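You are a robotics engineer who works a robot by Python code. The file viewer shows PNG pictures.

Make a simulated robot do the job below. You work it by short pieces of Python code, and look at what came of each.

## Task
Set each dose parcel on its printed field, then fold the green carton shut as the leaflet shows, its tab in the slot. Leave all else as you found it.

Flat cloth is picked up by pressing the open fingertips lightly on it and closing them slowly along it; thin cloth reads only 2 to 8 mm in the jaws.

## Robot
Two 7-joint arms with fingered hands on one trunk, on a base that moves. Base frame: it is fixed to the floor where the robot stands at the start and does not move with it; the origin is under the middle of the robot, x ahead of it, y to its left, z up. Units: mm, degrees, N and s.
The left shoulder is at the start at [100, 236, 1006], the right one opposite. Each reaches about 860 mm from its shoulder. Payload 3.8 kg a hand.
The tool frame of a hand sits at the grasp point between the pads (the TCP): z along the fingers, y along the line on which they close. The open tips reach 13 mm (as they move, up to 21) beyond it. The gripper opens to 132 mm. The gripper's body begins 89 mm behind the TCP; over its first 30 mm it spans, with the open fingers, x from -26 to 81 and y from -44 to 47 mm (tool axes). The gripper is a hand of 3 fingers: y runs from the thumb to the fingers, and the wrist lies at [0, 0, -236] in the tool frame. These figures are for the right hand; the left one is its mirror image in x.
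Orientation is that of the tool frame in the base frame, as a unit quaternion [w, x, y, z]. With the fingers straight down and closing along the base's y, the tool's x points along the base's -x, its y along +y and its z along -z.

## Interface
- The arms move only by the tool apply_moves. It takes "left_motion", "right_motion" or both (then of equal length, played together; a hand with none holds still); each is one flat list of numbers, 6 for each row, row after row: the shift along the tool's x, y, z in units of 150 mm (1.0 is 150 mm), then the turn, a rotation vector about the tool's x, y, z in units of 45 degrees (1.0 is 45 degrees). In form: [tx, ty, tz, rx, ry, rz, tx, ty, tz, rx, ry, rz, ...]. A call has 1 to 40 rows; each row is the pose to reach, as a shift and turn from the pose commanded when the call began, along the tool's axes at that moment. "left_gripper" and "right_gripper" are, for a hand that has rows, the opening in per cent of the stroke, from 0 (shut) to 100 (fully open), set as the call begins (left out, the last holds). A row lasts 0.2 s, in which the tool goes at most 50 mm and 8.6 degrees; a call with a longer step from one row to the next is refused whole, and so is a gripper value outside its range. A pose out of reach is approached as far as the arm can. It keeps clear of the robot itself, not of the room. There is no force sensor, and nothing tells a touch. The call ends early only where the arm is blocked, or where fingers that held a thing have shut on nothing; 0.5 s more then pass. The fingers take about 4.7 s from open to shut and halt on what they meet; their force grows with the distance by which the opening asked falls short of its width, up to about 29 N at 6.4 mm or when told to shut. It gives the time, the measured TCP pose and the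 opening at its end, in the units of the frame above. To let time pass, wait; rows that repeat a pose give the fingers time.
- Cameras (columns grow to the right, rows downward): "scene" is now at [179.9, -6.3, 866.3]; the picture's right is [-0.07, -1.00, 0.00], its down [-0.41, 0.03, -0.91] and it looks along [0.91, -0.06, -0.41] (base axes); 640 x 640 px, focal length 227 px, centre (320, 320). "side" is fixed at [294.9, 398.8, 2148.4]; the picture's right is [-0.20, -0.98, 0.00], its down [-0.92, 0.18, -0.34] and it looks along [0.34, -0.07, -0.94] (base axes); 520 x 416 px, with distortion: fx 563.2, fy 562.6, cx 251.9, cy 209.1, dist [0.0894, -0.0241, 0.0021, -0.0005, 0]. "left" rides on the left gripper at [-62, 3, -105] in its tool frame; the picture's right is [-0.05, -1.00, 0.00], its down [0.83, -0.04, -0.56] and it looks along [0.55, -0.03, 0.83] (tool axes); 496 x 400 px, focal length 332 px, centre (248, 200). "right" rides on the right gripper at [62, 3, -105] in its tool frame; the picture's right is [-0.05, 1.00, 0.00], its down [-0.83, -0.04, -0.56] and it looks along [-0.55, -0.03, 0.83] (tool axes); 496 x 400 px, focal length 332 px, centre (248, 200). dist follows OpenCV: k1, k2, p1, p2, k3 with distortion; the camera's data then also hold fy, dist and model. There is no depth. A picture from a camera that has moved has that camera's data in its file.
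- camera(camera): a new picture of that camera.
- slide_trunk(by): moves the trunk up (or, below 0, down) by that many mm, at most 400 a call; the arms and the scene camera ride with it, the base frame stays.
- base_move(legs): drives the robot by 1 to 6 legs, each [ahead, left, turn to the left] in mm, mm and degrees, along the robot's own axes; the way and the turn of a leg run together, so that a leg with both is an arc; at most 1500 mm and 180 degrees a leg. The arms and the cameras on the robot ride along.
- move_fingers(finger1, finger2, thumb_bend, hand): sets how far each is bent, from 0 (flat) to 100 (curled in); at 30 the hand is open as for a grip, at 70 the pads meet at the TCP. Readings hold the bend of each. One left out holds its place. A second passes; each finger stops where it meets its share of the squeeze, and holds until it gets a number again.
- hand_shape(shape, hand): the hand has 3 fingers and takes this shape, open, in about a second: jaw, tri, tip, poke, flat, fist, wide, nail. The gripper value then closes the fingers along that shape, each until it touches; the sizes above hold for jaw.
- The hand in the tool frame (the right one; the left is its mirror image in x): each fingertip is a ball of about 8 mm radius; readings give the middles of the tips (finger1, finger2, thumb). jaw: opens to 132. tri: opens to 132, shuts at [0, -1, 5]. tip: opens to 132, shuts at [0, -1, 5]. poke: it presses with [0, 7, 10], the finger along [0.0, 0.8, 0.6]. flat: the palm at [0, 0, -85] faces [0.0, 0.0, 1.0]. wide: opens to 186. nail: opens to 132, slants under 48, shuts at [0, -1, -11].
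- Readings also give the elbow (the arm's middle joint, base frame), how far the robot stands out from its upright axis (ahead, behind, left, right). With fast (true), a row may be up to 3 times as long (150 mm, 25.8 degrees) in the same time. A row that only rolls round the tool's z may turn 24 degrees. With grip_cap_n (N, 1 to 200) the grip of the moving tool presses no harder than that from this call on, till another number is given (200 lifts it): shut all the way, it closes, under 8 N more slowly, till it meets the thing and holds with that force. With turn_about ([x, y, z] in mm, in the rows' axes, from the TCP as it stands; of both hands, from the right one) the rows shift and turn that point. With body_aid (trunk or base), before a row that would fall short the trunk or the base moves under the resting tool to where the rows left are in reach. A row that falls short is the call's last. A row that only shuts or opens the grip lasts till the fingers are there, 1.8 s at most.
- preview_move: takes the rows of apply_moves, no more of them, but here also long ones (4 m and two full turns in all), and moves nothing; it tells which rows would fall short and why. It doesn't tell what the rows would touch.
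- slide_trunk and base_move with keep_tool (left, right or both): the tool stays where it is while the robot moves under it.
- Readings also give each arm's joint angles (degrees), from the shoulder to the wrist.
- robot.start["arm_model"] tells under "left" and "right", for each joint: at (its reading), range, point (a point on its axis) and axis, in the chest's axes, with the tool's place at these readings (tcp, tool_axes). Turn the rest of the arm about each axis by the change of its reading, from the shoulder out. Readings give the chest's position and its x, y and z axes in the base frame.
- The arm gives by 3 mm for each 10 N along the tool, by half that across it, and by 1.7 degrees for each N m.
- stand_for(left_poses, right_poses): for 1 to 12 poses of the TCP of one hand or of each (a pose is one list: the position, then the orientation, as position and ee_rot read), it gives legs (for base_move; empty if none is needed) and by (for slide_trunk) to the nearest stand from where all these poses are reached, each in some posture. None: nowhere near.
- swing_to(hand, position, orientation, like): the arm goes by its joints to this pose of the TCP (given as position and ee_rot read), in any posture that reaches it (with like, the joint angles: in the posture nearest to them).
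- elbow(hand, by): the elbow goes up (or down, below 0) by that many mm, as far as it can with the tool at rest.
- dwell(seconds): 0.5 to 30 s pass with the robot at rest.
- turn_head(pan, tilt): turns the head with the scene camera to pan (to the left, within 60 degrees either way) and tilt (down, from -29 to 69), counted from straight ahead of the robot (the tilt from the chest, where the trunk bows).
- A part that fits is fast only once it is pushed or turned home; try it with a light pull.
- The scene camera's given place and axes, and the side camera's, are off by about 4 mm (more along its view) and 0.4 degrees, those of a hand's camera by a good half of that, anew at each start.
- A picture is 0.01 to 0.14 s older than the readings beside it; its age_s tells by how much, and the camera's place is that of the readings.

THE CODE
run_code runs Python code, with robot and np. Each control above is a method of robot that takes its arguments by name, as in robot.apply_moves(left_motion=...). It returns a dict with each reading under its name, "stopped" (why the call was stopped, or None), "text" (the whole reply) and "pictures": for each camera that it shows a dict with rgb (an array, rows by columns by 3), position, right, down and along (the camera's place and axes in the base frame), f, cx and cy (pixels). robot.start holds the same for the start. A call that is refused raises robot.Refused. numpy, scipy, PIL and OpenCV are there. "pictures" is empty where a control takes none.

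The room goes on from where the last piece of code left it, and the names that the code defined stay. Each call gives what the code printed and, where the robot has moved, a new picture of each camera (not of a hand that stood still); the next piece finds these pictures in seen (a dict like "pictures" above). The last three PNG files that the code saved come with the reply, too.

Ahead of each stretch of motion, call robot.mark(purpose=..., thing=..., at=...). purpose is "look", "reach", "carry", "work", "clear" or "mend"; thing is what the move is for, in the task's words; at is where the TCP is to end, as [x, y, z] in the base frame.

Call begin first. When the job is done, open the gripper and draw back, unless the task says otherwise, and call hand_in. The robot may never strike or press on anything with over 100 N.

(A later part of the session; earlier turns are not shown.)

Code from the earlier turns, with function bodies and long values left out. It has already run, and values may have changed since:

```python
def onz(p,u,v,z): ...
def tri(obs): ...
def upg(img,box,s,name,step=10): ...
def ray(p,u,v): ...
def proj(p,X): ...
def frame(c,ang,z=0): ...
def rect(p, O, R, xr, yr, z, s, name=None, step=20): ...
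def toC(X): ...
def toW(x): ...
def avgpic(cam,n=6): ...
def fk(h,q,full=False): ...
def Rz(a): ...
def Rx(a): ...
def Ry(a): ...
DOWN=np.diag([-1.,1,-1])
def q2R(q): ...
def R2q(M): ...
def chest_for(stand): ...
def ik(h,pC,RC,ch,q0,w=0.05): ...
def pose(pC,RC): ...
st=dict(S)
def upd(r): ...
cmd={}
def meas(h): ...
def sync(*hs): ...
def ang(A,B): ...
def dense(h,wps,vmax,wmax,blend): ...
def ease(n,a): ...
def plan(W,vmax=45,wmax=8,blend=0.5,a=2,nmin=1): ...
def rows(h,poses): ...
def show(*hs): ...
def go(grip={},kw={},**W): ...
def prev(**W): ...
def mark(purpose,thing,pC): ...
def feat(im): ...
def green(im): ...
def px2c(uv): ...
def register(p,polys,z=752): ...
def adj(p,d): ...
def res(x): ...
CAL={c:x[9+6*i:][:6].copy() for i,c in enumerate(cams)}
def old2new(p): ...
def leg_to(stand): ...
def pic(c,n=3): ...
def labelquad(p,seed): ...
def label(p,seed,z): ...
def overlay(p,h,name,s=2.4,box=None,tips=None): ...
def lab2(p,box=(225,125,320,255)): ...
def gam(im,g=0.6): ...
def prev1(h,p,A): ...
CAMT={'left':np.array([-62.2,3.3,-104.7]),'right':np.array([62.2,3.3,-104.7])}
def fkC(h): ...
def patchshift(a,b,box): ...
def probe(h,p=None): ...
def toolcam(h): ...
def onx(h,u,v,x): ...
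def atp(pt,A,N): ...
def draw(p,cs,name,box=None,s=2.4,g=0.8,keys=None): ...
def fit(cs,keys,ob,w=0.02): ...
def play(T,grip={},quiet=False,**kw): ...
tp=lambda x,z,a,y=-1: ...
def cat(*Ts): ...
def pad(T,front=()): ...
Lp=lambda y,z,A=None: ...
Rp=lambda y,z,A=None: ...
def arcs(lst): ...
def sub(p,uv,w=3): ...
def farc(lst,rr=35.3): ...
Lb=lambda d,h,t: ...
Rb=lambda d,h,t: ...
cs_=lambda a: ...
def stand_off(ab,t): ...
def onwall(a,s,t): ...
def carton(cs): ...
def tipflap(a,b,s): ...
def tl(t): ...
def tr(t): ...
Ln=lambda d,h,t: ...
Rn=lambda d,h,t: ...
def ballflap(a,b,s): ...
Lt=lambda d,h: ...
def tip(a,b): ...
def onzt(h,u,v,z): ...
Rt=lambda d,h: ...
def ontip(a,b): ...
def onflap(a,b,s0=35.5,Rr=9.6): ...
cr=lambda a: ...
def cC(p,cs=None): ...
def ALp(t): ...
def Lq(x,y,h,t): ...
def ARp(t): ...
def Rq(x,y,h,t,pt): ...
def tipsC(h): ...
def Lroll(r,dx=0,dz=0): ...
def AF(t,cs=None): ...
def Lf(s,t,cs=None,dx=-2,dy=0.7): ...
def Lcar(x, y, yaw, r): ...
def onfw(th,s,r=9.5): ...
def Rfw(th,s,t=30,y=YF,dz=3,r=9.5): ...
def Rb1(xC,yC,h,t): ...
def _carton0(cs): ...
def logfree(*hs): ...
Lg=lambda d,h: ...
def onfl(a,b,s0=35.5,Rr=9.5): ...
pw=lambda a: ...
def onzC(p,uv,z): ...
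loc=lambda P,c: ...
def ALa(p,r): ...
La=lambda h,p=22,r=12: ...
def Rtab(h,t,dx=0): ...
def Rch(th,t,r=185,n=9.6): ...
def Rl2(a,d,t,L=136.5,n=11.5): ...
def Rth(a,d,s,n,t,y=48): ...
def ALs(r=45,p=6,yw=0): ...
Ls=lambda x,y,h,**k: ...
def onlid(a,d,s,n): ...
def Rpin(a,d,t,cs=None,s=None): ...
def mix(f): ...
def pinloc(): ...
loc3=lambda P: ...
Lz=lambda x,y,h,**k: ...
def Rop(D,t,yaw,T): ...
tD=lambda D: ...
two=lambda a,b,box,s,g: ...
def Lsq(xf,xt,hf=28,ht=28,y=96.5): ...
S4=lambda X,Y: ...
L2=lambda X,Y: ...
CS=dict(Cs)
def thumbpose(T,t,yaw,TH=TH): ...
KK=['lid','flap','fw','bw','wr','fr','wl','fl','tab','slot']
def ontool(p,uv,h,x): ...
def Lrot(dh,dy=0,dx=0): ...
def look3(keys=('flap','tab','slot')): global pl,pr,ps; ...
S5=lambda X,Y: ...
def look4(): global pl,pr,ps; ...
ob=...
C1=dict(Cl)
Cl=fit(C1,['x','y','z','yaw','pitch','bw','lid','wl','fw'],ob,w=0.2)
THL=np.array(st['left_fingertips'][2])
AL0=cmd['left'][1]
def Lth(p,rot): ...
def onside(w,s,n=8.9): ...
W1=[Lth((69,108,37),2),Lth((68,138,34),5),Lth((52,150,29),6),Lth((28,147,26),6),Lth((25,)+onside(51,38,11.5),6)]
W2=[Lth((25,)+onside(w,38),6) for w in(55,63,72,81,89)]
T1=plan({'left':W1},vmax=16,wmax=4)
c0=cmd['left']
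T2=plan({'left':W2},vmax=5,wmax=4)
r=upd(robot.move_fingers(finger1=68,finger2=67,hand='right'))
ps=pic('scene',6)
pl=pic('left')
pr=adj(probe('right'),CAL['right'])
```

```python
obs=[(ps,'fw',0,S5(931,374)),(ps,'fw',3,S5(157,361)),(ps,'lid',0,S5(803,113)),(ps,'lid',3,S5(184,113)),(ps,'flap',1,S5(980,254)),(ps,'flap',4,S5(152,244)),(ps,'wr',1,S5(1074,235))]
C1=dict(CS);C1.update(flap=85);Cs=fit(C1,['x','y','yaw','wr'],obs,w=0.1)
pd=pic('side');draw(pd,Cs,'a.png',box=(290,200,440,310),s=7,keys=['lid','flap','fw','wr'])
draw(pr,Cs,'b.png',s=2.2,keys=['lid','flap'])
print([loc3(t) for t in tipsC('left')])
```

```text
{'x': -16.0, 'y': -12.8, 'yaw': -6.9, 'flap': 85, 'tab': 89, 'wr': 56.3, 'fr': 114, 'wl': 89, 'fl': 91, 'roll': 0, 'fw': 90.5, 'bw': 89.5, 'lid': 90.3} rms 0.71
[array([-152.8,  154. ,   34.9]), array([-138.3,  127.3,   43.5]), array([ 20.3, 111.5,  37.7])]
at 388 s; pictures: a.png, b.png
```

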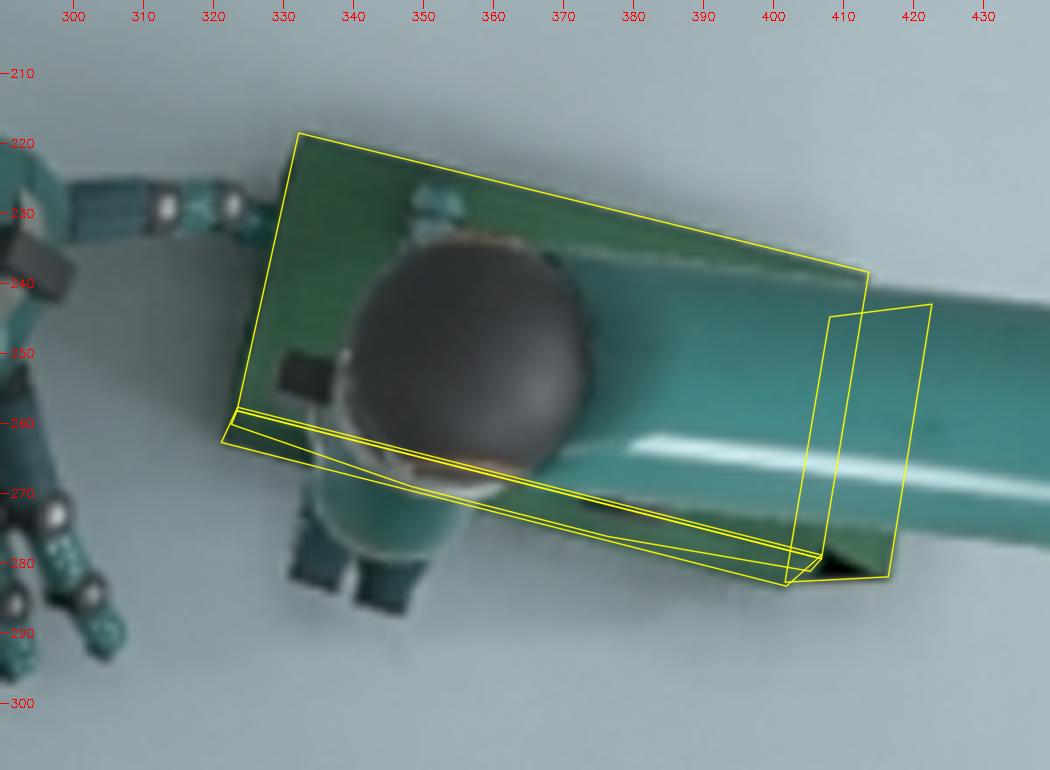

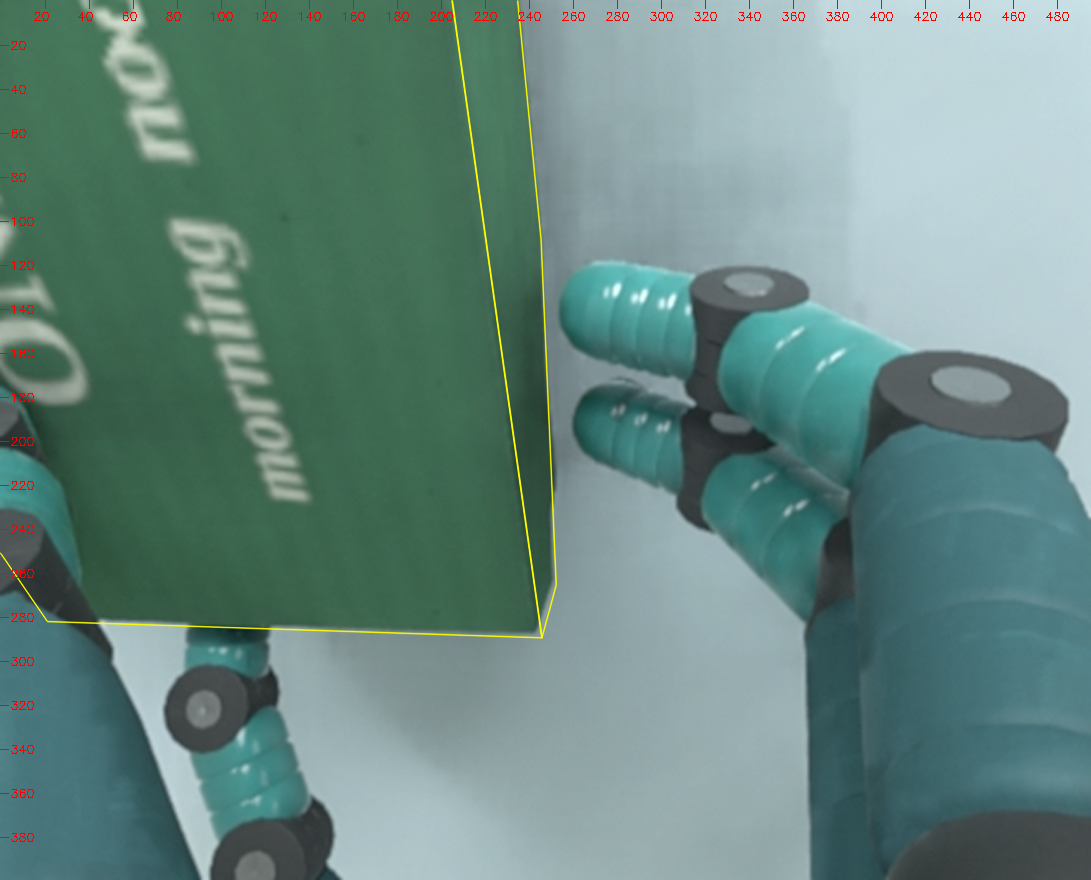

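```python
Aold=cmd['left'][1]
CS.update(x=-16,y=-13.3,yaw=-6.9,wr=56.3,flap=85)
ex_=Rz(CS['yaw'])@np.array([1.,0,0]);ey_=Rz(CS['yaw'])@np.array([0,1.,0])
TN=np.array([0,-75,4.2])
def Rs(p,roll,t,yw=None): return atp(cC(p),Rz(CS['yaw'] if yw is None else yw)@Rx(roll)@Ry(-t)@Rz(90)@DOWN,TN)
n0=loc3(cmd['right'][0]+cmd['right'][1]@TN);print(n0)
def rside(w,s=41,n=9.5): y,h=onside(w,s,n);return (20,-y,h)
WR=[Rs(n0+[-1,-2,40],2,4,-8.8),Rs((19,-70,92),18,0),Rs((20,-150,72),32,-3),Rs((20,-152,34),35,-4),Rs(rside(56.3,41,15),35,-4)]
THL=np.array(st['left_fingertips'][2]);AL0=Aold;l0=loc3(tipsC('left')[2]);print(l0)
WL=[Lth((l0[0],l0[1]+5,l0[2]-3),0),Lth((l0[0],l0[1]+5,16),3),Lth((l0[0],l0[1]+2,13),3)]
for w in (WR[-1],):print([loc3(w[0]+w[1]@np.array(t)) for t in([12,74,5],[-12,74,5],TN,CAMT['right'])])
for w in (WL[-1],):print([loc3(w[0]+w[1]@np.array(t)) for t in st['left_fingertips']+[CAMT['left']]])
T=plan({'right':WR,'left':WL},vmax=30,wmax=6);print(len(T['right']),[loc3(p[0])[2] for p in T['right'][:4]],loc3(cmd['right'][0]))
print(robot.preview_move(**{h+'_motion':rows(h,T[h]) for h in T})['text'])
```

```text
[17.5 52.5 38.1]
[ 20.3 112.3  37.7]
[array([-128.7, -152.1,   27.8]), array([-128.7, -132.4,   41.5]), array([  20. , -136.7,   26.8]), array([ -50.5, -253.1,   84.6])]
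[array([-152.1,  159.2,   19.2]), array([-137.5,  132.3,   27.1]), array([ 20.3, 114.3,  13. ]), array([-37.4, 245. ,  45.5])]
13 [np.float64(45.13894487031917), np.float64(62.416674908967835), np.float64(78.06916396385976), np.float64(83.38505785428562)] [-57.6  55.   36. ]
every row is in reach
left fingertips at the last pose, as now bent (base frame): [[547.0, 245.0, 775.0], [547.0, 213.0, 783.0], [683.0, 128.0, 769.0]]
right fingertips at the last pose, as now bent (base frame): [[487.0, -72.0, 783.0], [495.0, -53.0, 795.0], [586.0, -109.0, 790.0]]
at 388 s; pictures: scene, side
```

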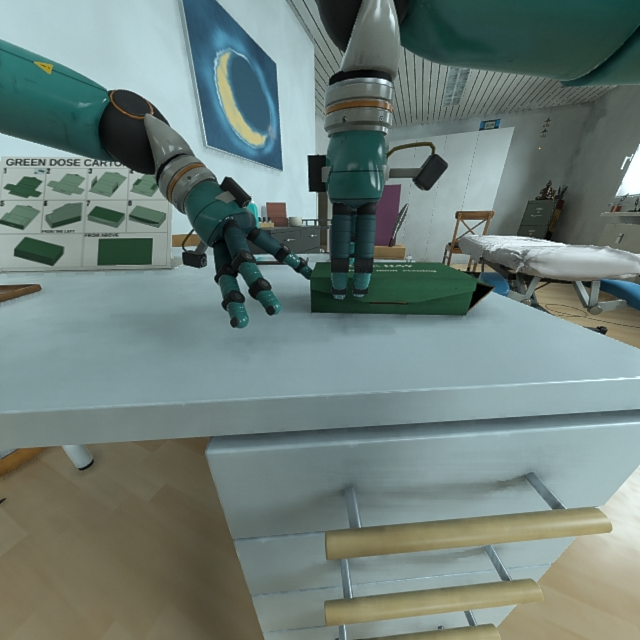

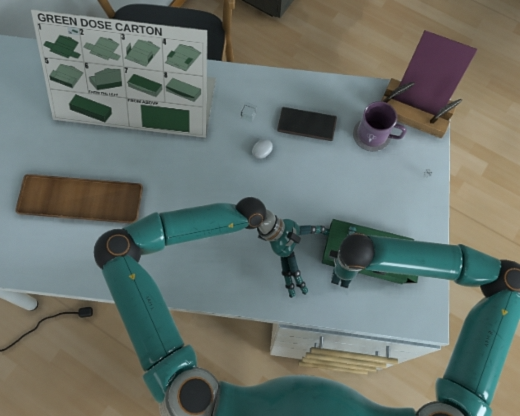

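```python
mark('reach','green carton right side wall',WR[-1][0])
T=plan({'right':WR,'left':WL},vmax=25,wmax=6)
try:
    play(T,grip={'right':100})
except RuntimeError as e: print('ERR',e)
ps=pic('scene');ps=pic('scene',4);pl=adj(probe('left'),CAL['left']);pr=adj(probe('right'),CAL['right'])
print([loc3(t) for t in tipsC('right')],[loc3(t) for t in tipsC('left')])
draw(ps,CS,'a.png',box=(280,230,560,340),s=4.5,g=0.7,keys=['wr','fw'])
draw(pl,CS,'b.png',s=2.2,g=0.5,keys=['none'])
```

```text
right pos [ -90.4 -148.   790.9] err [-3.2 -0.1  0.1] ang 0.3 gap 132.2 q [77.4, 105.9, -56.3, 119.4, 130.5, -54.6, -152.7]
left pos [-52.7 117.5 773.8] err [-0.7 -1.9  0.5] ang 0.2 gap 163.9 q [111.7, 65.4, -87.2, 105.7, -49.5, 44.5, 27.6]
  cmd [-52.  119.4 773.3] read [-0.7 -1.9  0.5] fk [ 1.5 -0.3  0.1] cam [-1.  -0.2 -1.7] tips [[-11.2, 104.0, -12.7], [12.4, 87.3, -0.9], [-0.3, -73.1, 3.9]] [0.0, 18.0, 19.0]
  cmd [ -87.2 -147.9  790.8] read [-3.2 -0.1  0.1] fk [-1.2  1.8 -0.6] cam [-1.7  2.2 -2.8] tips [[11.6, 74.3, 4.6], [-11.8, 74.1, 4.8], [0.0, -76.6, 4.3]] [30.0, 30.0, 30.0]
[array([-129. , -152. ,   28.3]), array([-128.8, -132.7,   41.6]), array([  21.6, -136.6,   26.6])] [array([-152.1,  159.2,   19.2]), array([-139. ,  132.1,   27.7]), array([ 20.3, 114.3,  13. ])]
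at 391 s; pictures: scene, right, left, side, a.png, b.png
```

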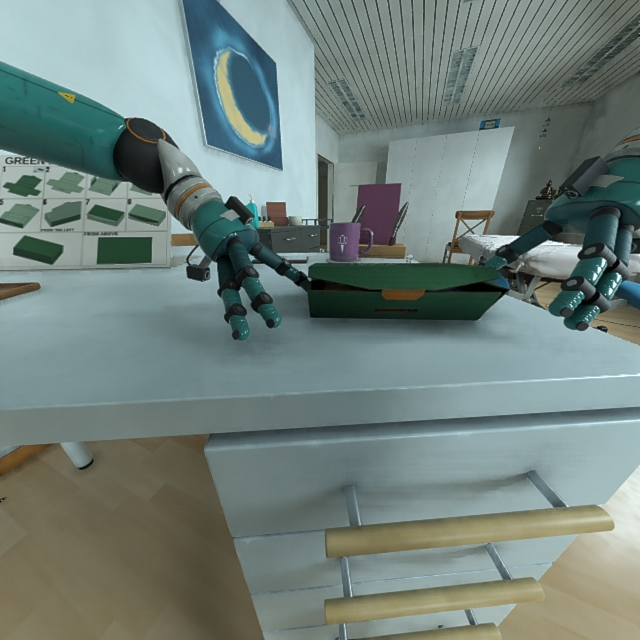

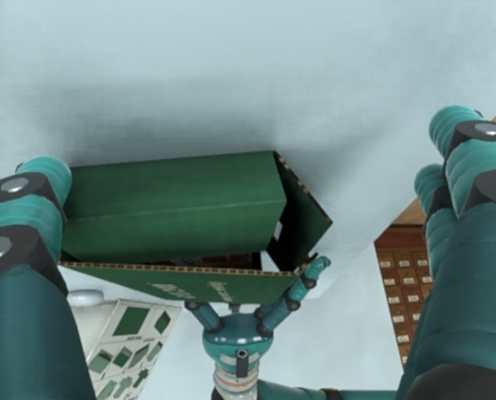

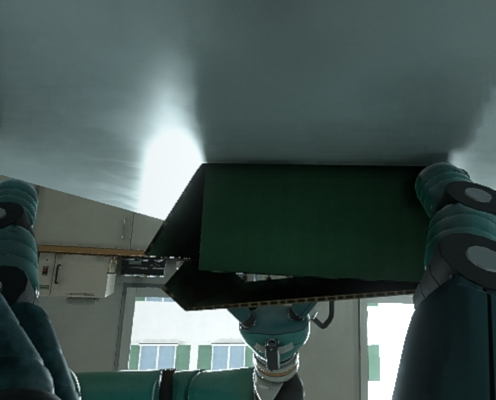

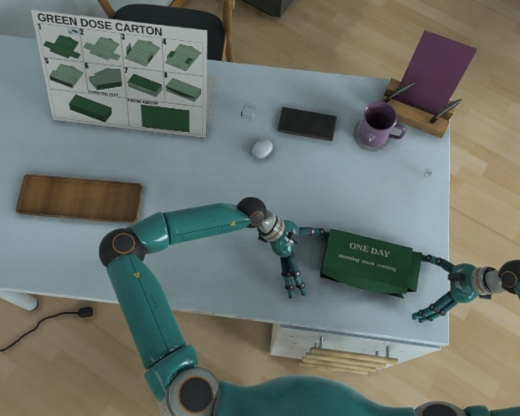

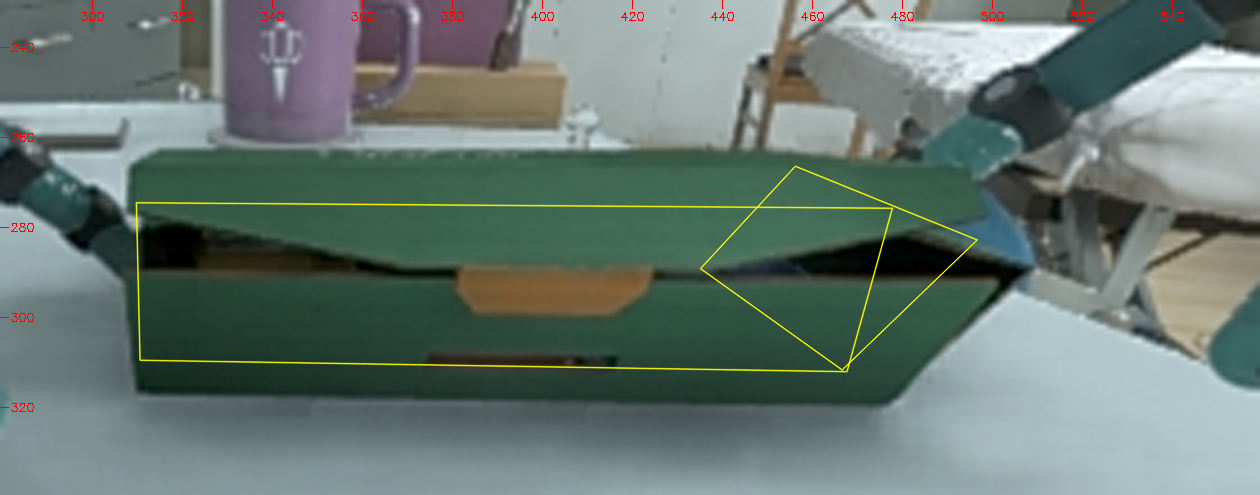

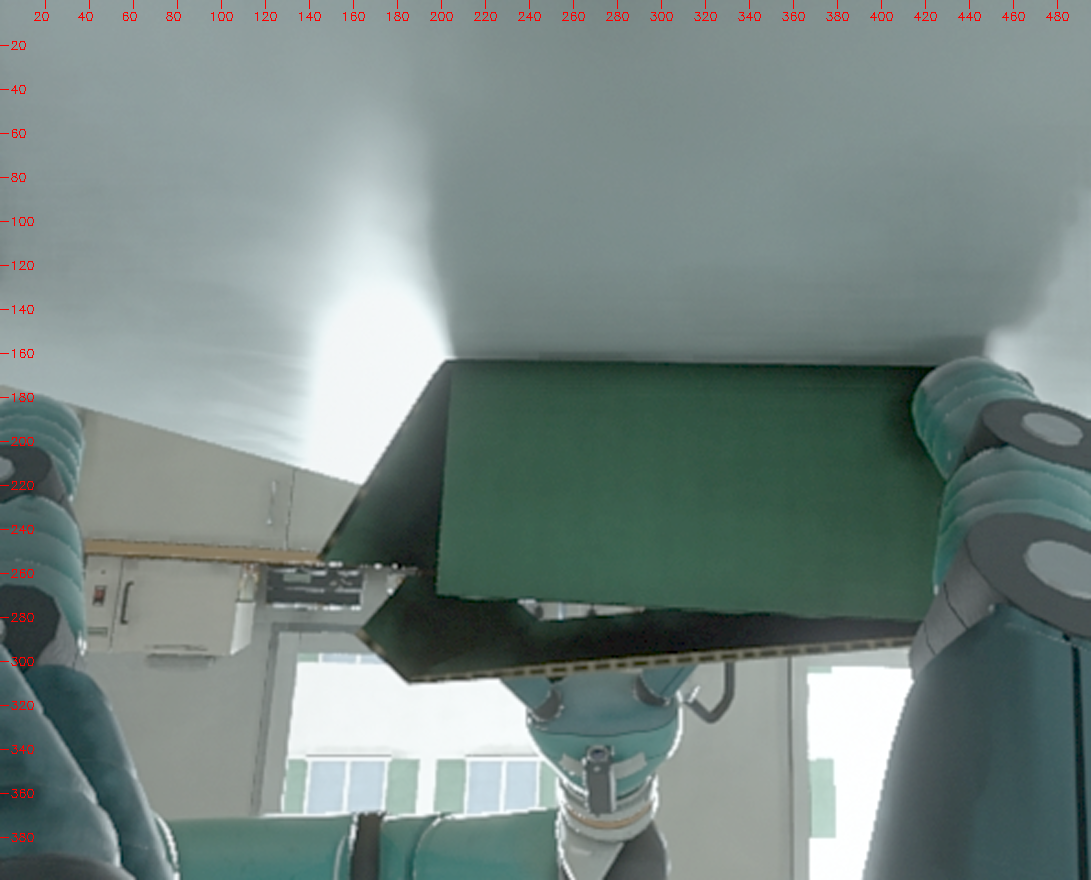

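```python
ps=pic('scene',8);pl=pic('left',6);pr=pic('right',6)
draw(pl,CS,'a.png',box=(135,150,275,320),s=6,g=0.4,keys=['none'])
draw(pr,CS,'b.png',box=(230,140,350,310),s=6,g=0.5,keys=['none'])
draw(pr,CS,'c.png',s=2.4,g=0.6,keys=['none'])
```

```text
at 391 s; pictures: a.png, b.png, c.png
```

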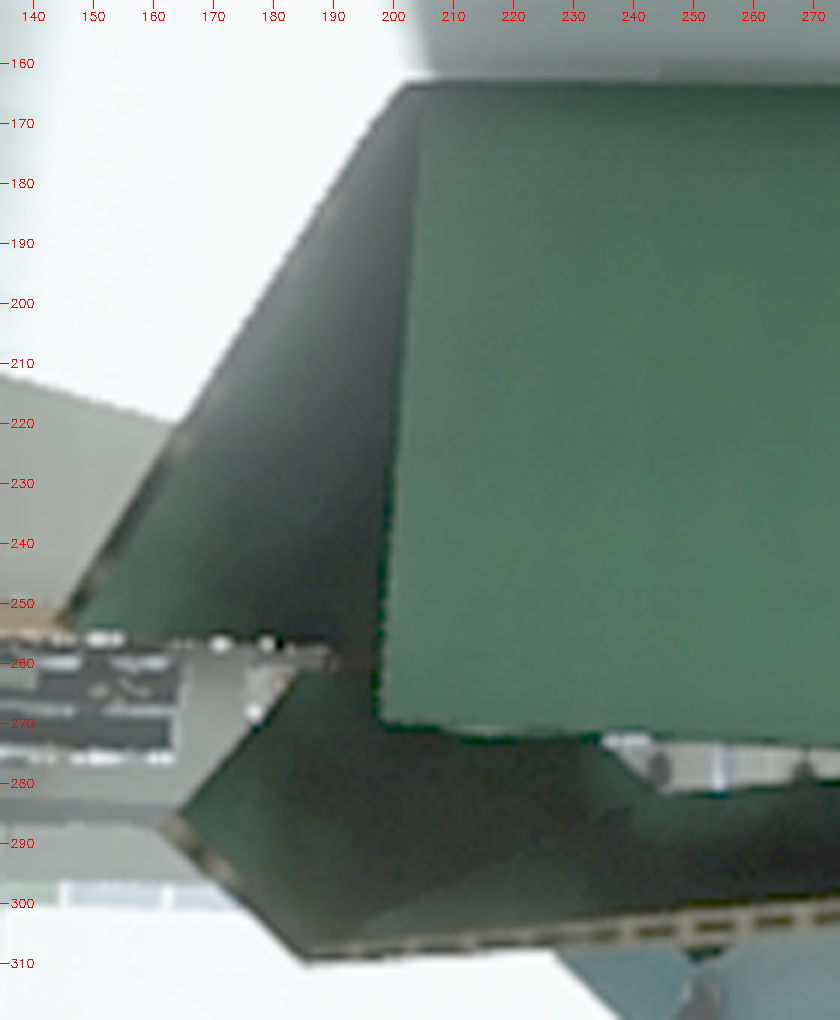

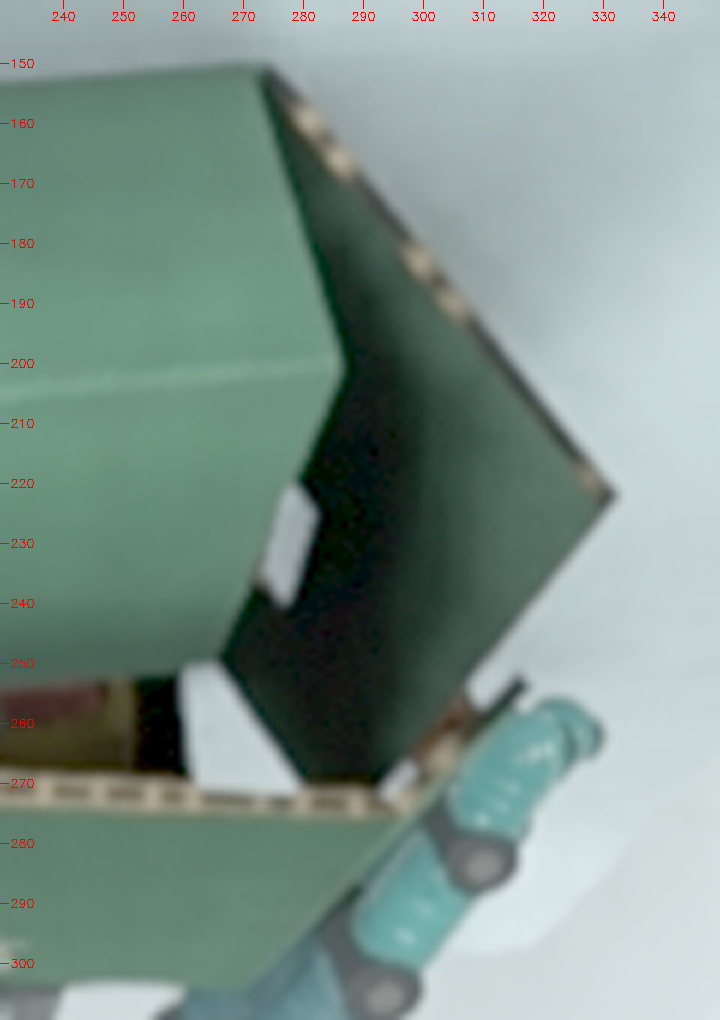

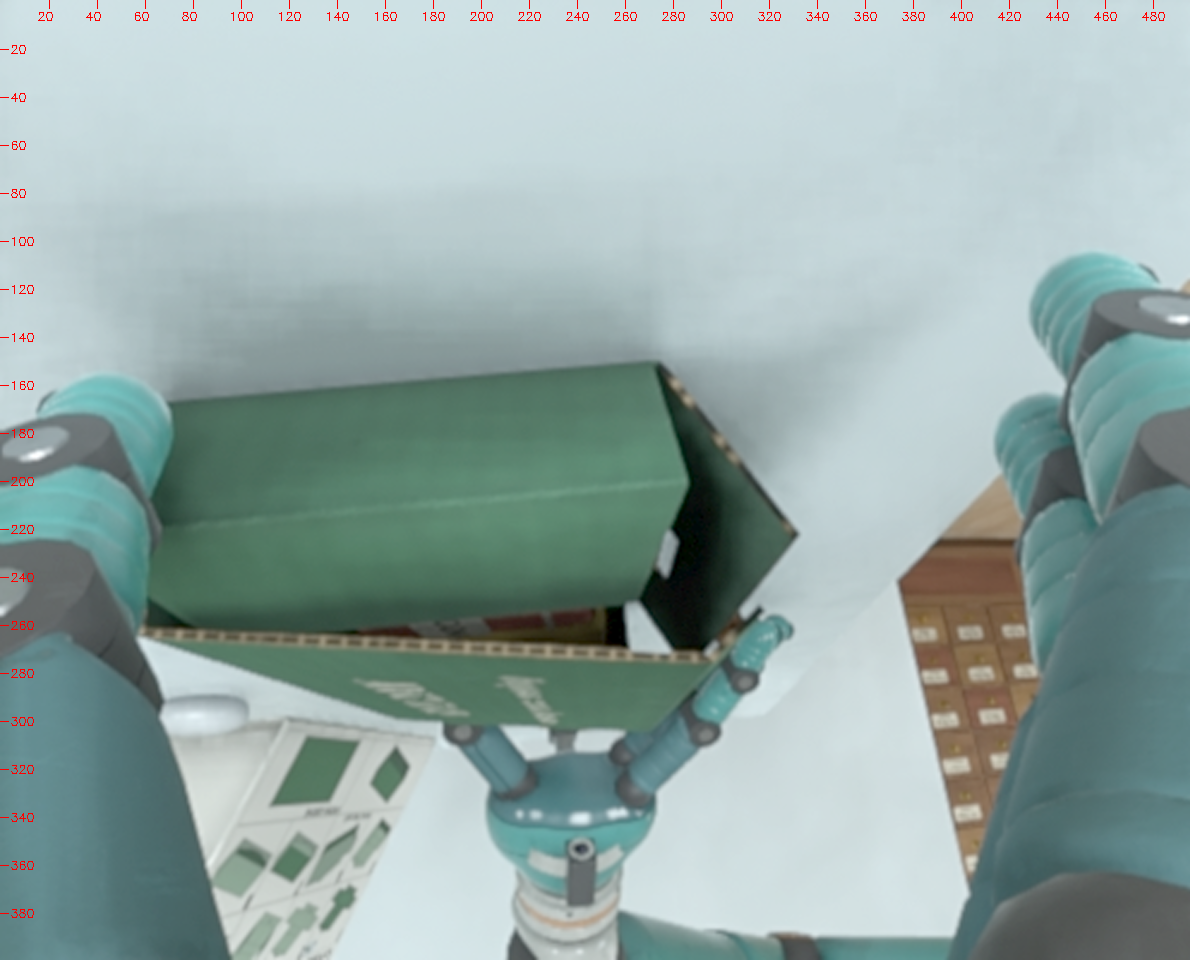

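```python
S45=lambda X,Y:(280+X/4.5-0.5,230+Y/4.5-0.5)
obs=[(ps,'fw',0,S45(890,405)),(ps,'fw',3,S45(137,393)),(ps,'fw',1,S45(998,280)),(ps,'flap',1,S45(985,216)),(ps,'flap',4,S45(128,212)),(ps,'tab',0,S45(651,268)),(ps,'tab',5,S45(456,267)),(ps,'tab',2,S45(614,316)),(ps,'tab',3,S45(476,314)),(ps,'wr',1,S45(1033,269)),(ps,'slot',1,S45(620,355)),(ps,'slot',2,S45(428,354))]
obl=[(pl,'fw',3,(203,163.5)),(pl,'fw',2,(145.5,253.5)),(pl,'wl',0,(205.5,163.5)),(pl,'wl',1,(198,269)),(pl,'lid',2,(185.5,308.5)),(pl,'flap',4,(162.7,286.5))]
obr=[(pr,'fw',0,(274,151)),(pr,'fw',1,(331,222)),(pr,'wr',0,(272,151)),(pr,'wr',1,(287.3,200.5)),(pr,'fr',1,(266,249.5)),(pr,'lid',1,(296.5,273.5)),(pr,'flap',1,(316,252.5)),(pr,'lid',2,(270,304)),(pr,'lid',0,(57,263))]
C1=dict(CS);C1.update(x=-38,yaw=-7,fw=58,bw=92,lid=80,flap=48,wl=88,wr=55,fr=110)
Cl=fit(C1,['x','y','z','fw','bw','lid','flap','wl'],obl,w=0.1)
Cr=fit(C1,['x','y','z','yaw','fw','bw','lid','flap','wr','fr'],obr,w=0.1)
C1.update({k:Cr[k] for k in('fw','bw','lid','flap','wr','fr')})
Cs=fit(C1,['x','y','yaw','fw','lid','flap','tab','wr'],obs,w=0.1)
def prof(c):
    c=dict(c);c.update(x=0,y=0,yaw=0,z=0);M=carton(c);print('crease',M['flap'][0][[0,2]],'root',M['tab'][0][[0,2]],'tip',M['tab'][2][[0,2]],'fw top',M['fw'][1][[0,2]])
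for c in(Cl,Cr,Cs):prof(c)
draw(pr,Cr,'a.png',s=2.4,g=0.6);draw(ps,Cs,'b.png',box=(290,250,530,330),s=5.5,g=0.5,keys=['topY','topN','topB','fw','tab','flap'])
pd=pic('side');draw(pd,Cs,'c.png',box=(290,200,440,310),s=7,keys=['lid','flap','fw','wr'])
```

```text
{'x': -40.0, 'y': -9.4, 'yaw': -7, 'flap': 46.3, 'tab': 89, 'wr': 55, 'fr': 110, 'wl': 89.4, 'fl': 91, 'roll': 0, 'fw': 61.4, 'bw': 92.6, 'lid': 78.9, 'z': 757.4} rms 0.40
{'x': -38.3, 'y': -8.6, 'yaw': -6.6, 'flap': 47.6, 'tab': 89, 'wr': 54.0, 'fr': 110.4, 'wl': 88, 'fl': 91, 'roll': 0, 'fw': 61.8, 'bw': 91.8, 'lid': 80.1, 'z': 755.2} rms 0.97
{'x': -38.0, 'y': -10.4, 'yaw': -6.0, 'flap': 45.6, 'tab': 71.7, 'wr': 53.6, 'fr': 110.4, 'wl': 88, 'fl': 91, 'roll': 0, 'fw': 59.9, 'bw': 91.8, 'lid': 80.5} rms 0.54
crease [-54.5  63.4] root [-78.   45.2] tip [-70.2  34.8] fw top [-74.7  41.6]
crease [-53.9  62.7] root [-76.9  43.8] tip [-68.8  33.6] fw top [-74.4  41.8]
crease [-54.   61.9] root [-77.5  43.7] tip [-73.1  31.5] fw top [-75.8  41. ]
at 391 s; pictures: a.png, b.png, c.png
```

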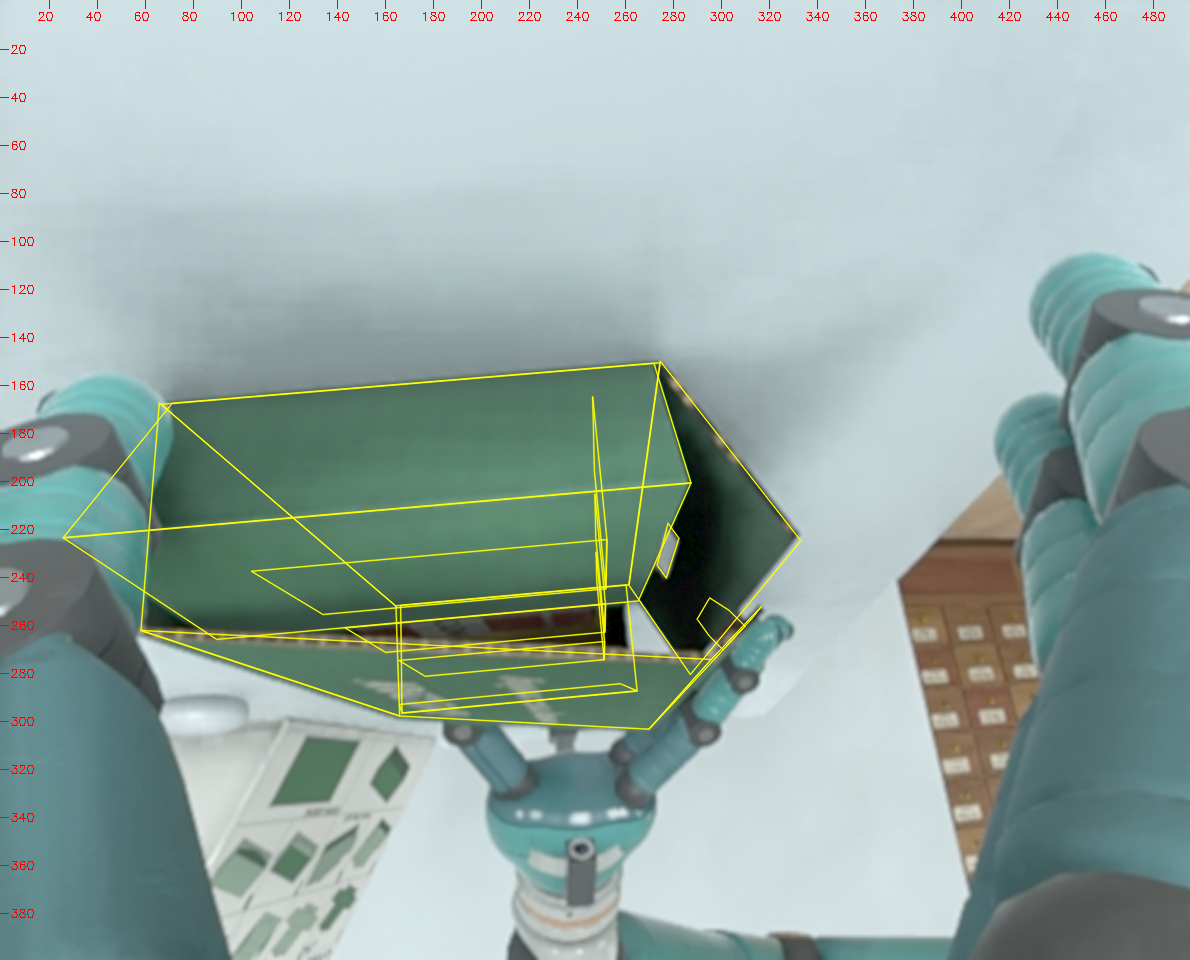

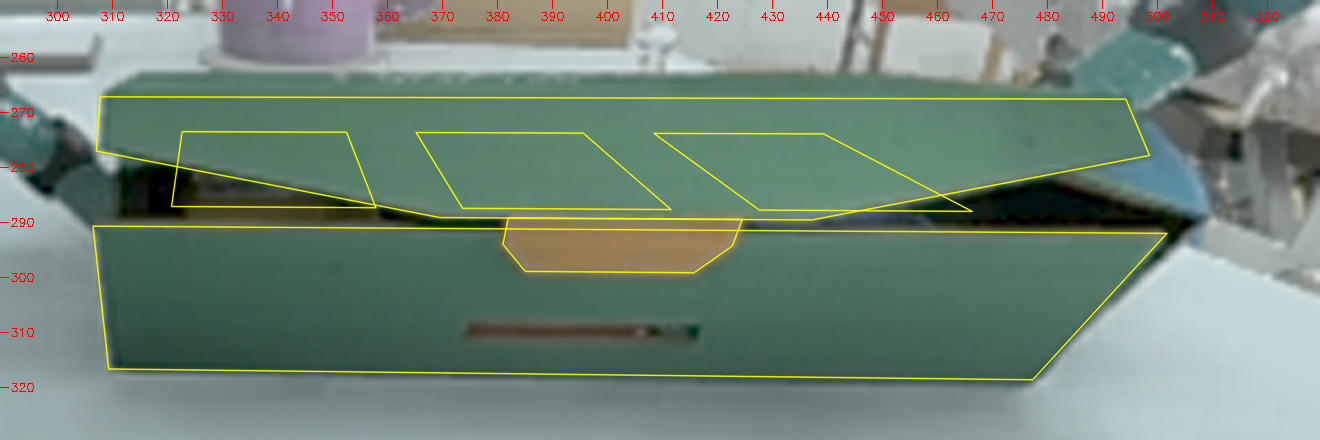

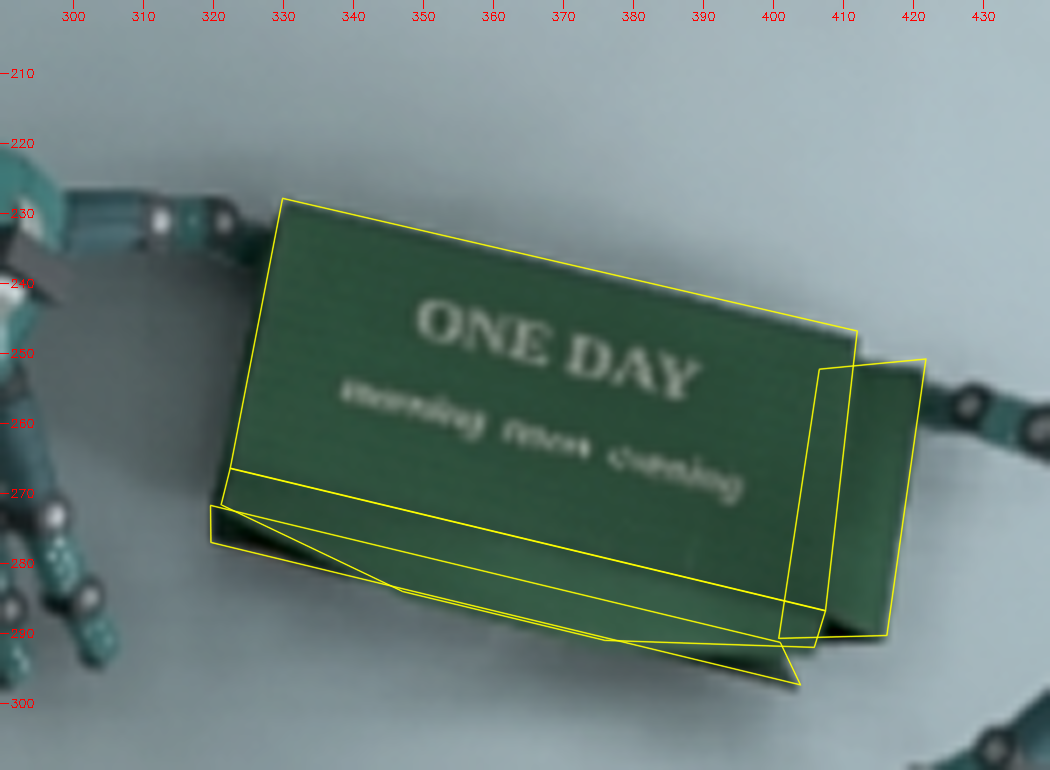

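```python
CS.update(x=-39,y=-9.7,yaw=-6.4,fw=61.5,bw=92,lid=79.6,flap=46.5,tab=84,wr=54,fr=110,wl=89,fl=91)
l0=loc3(tipsC('left')[2]);r0=loc3(cmd['right'][0]+cmd['right'][1]@TN);print(l0,r0)
def rs2(w,x,n=9.5,s=41): y,h=onside(w,s,n);return (x,-y,h)
sft=lambda P,d:(P[0]+np.array([d,0.11*d*0,0]),P[1])
ws=[(54,13,0),(55,9.5,0),(59,9.5,0),(64,9.5,2),(69,9.5,6),(74,9.5,11),(79,9.5,16),(83,9.5,20),(86.5,9.5,22),(89,9.5,22)]
TR=[sft(Rs(rs2(w,41,n),35,-4),d) for w,n,d in ws]
TL=[sft(cmd['left'],d) for w,n,d in ws]
mark('work','green carton right side wall',TR[-1][0])
play({'left':TL,'right':TR})
CS.update(x=-17,wr=89,fr=91)
ps=pic('scene');ps=pic('scene',4);pl=adj(probe('left'),CAL['left']);pr=adj(probe('right'),CAL['right'])
draw(ps,CS,'a.png',box=(280,230,560,340),s=4.5,g=0.7,keys=['wr','fw'])
draw(pl,CS,'b.png',s=2.2,g=0.5,keys=['wl','fw','lid'])
draw(pr,CS,'c.png',s=2.2,g=0.6,keys=['wr','fw','lid'])
```

```text
[ 44.5 113.1  13. ] [  42.1 -137.9   26.8]
left pos [-29.2 119.3 773.2] err [ 0.8 -0.1 -0.1] ang 0.2 gap 163.9 q [111.0, 63.4, -85.7, 100.0, -47.7, 47.8, 24.7]
right pos [ -64.1 -123.3  805.4] err [-0.7 -1.  -0.4] ang 0.3 gap 132.2 q [81.5, 99.4, -53.8, 116.0, 126.4, -59.4, -145.5]
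  cmd [-30.  119.4 773.3] read [ 0.8 -0.1 -0.1] fk [2.  0.5 0.1] cam [ 0.6  0.2 -0.3] tips [[-11.2, 104.0, -12.7], [12.4, 87.3, -0.9], [-0.3, -73.1, 3.9]] [0.0, 18.0, 19.0]
  cmd [ -63.4 -122.4  805.8] read [-0.7 -1.  -0.4] fk [ 0.7 -1.  -0.1] cam [-0.5 -1.2 -2.1] tips [[11.6, 74.3, 4.6], [-11.8, 74.1, 4.8], [0.4, -75.3, 4.6]] [30.0, 30.0, 30.0]
at 393 s; pictures: scene, right, left, side, a.png, b.png, c.png
```

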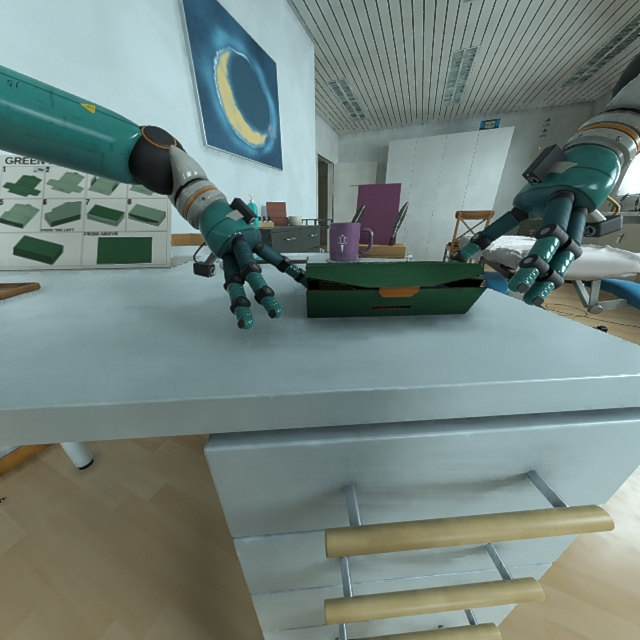

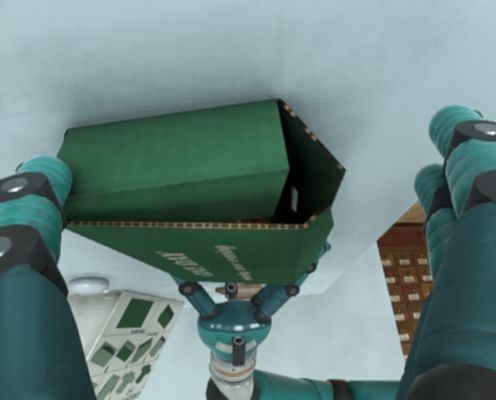

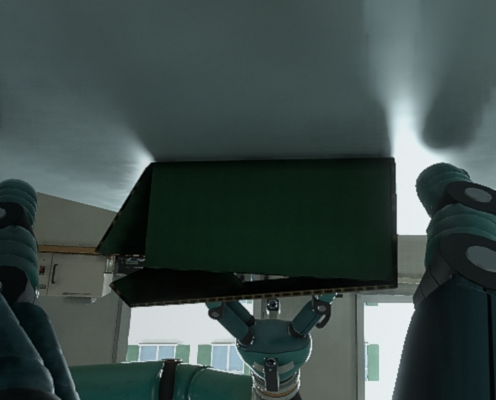

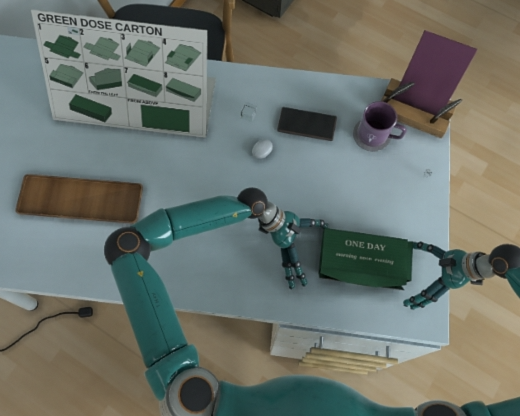

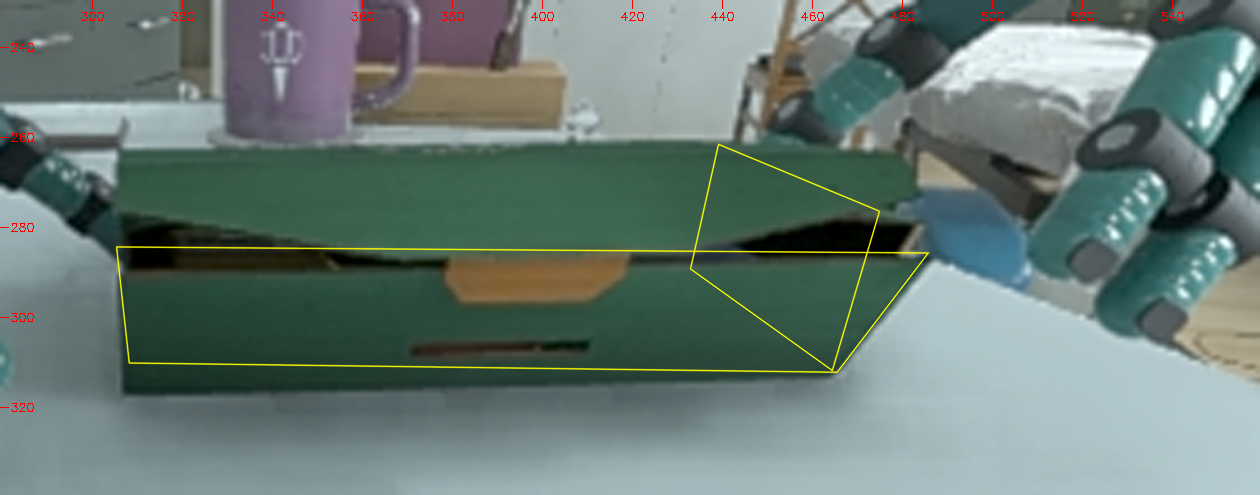

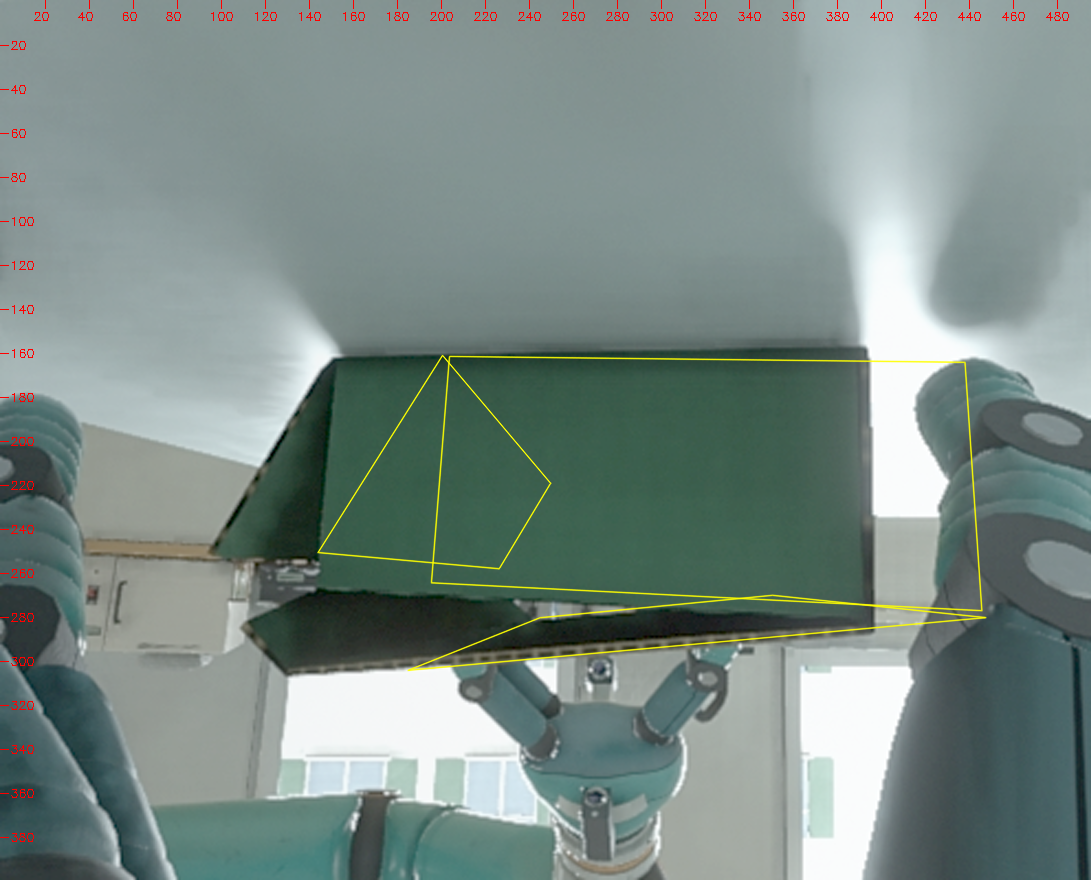

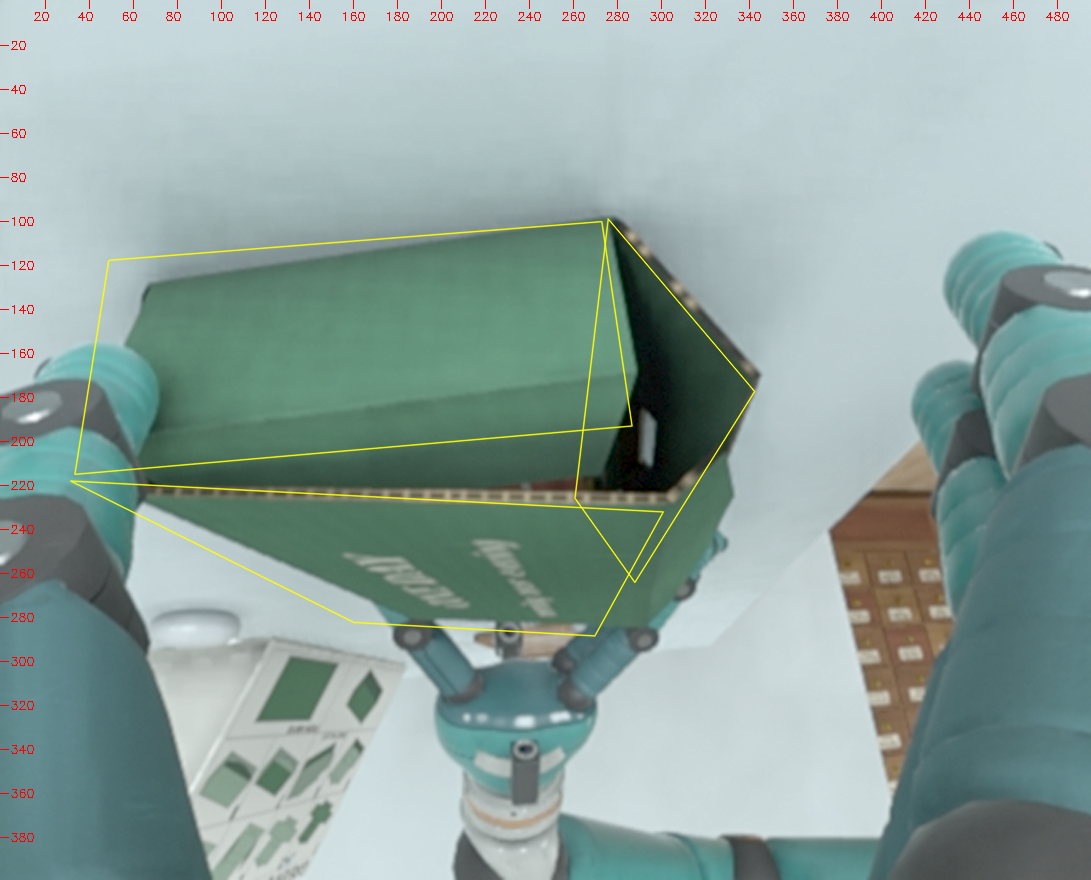

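```python
obs=[(ps,'fw',0,S45(835,375)),(ps,'fw',3,S45(124,394)),(ps,'fw',1,S45(927,257)),(ps,'flap',1,S45(917,197)),(ps,'flap',4,S45(119,210)),(ps,'tab',0,S45(630,254)),(ps,'tab',5,S45(445,259)),(ps,'tab',2,S45(593,301)),(ps,'tab',3,S45(461,304)),(ps,'slot',1,S45(591,340)),(ps,'slot',2,S45(410,346))]
obl=[(pl,'fw',3,L2(333,358)),(pl,'fw',2,L2(213,553)),(pl,'wl',1,L2(318,588)),(pl,'lid',2,L2(288,672)),(pl,'flap',4,L2(244,625)),(pl,'bw',3,L2(866,348)),(pl,'bw',2,L2(871,629)),(pl,'wl',2,L2(866,612))]
obr=[(pr,'fw',0,L2(618,218)),(pr,'fw',1,L2(758,376)),(pr,'wr',0,L2(609,219)),(pr,'wr',1,L2(637,369)),(pr,'wr',3,L2(152,284)),(pr,'lid',1,L2(674,498)),(pr,'flap',1,L2(726,455)),(pr,'lid',0,L2(112,489))]
C1=dict(CS);C1.update(x=-25,yaw=0,wr=73,fr=100)
Cl=fit(C1,['x','y','z','yaw','fw','bw','lid','flap','wl'],obl,w=0.1)
Cr=fit(C1,['x','y','z','yaw','fw','bw','lid','flap','wr'],obr[:-1],w=0.1)
C1.update({k:Cl[k] for k in('fw','bw','lid','flap')});C1['wr']=Cr['wr']
Cs=fit(C1,['x','y','yaw','fw','lid','flap','tab'],obs,w=0.1)
for c in(Cl,Cr,Cs):prof(c)
draw(pr,Cr,'a.png',s=2.4,g=0.6,keys=KK);draw(ps,Cs,'b.png',box=(290,250,530,330),s=5.5,g=0.5,keys=['topY','topN','topB','fw','tab','flap'])
pd=pic('side');draw(pd,Cs,'c.png',box=(290,200,440,310),s=7,keys=['lid','flap','fw','wr'])
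```

```text
{'x': -28.4, 'y': -0.6, 'yaw': -0.1, 'flap': 44.1, 'tab': 84, 'wr': 73, 'fr': 100, 'wl': 90.5, 'fl': 91, 'roll': 0, 'fw': 61.1, 'bw': 91.9, 'lid': 79.7, 'z': 759.1} rms 1.08
{'x': -27.8, 'y': -0.7, 'yaw': -1.0, 'flap': 42.4, 'tab': 84, 'wr': 69.9, 'fr': 100, 'wl': 89, 'fl': 91, 'roll': 0, 'fw': 61.4, 'bw': 92.7, 'lid': 78.8, 'z': 754.4} rms 0.92
{'x': -27.8, 'y': -1.9, 'yaw': 0.0, 'flap': 44.7, 'tab': 70.2, 'wr': 69.9, 'fr': 100, 'wl': 89, 'fl': 91, 'roll': 0, 'fw': 60.3, 'bw': 91.9, 'lid': 80.5} rms 0.68
crease [-53.9  63.2] root [-78.1  45.9] tip [-71.6  34.6] fw top [-74.9  41.5]
crease [-54.6  63.4] root [-79.2  46.8] tip [-73.1  35.3] fw top [-74.7  41.6]
crease [-54.1  61.8] root [-77.8  43.8] tip [-74.   31.4] fw top [-75.5  41.2]
at 393 s; pictures: a.png, b.png, c.png
```

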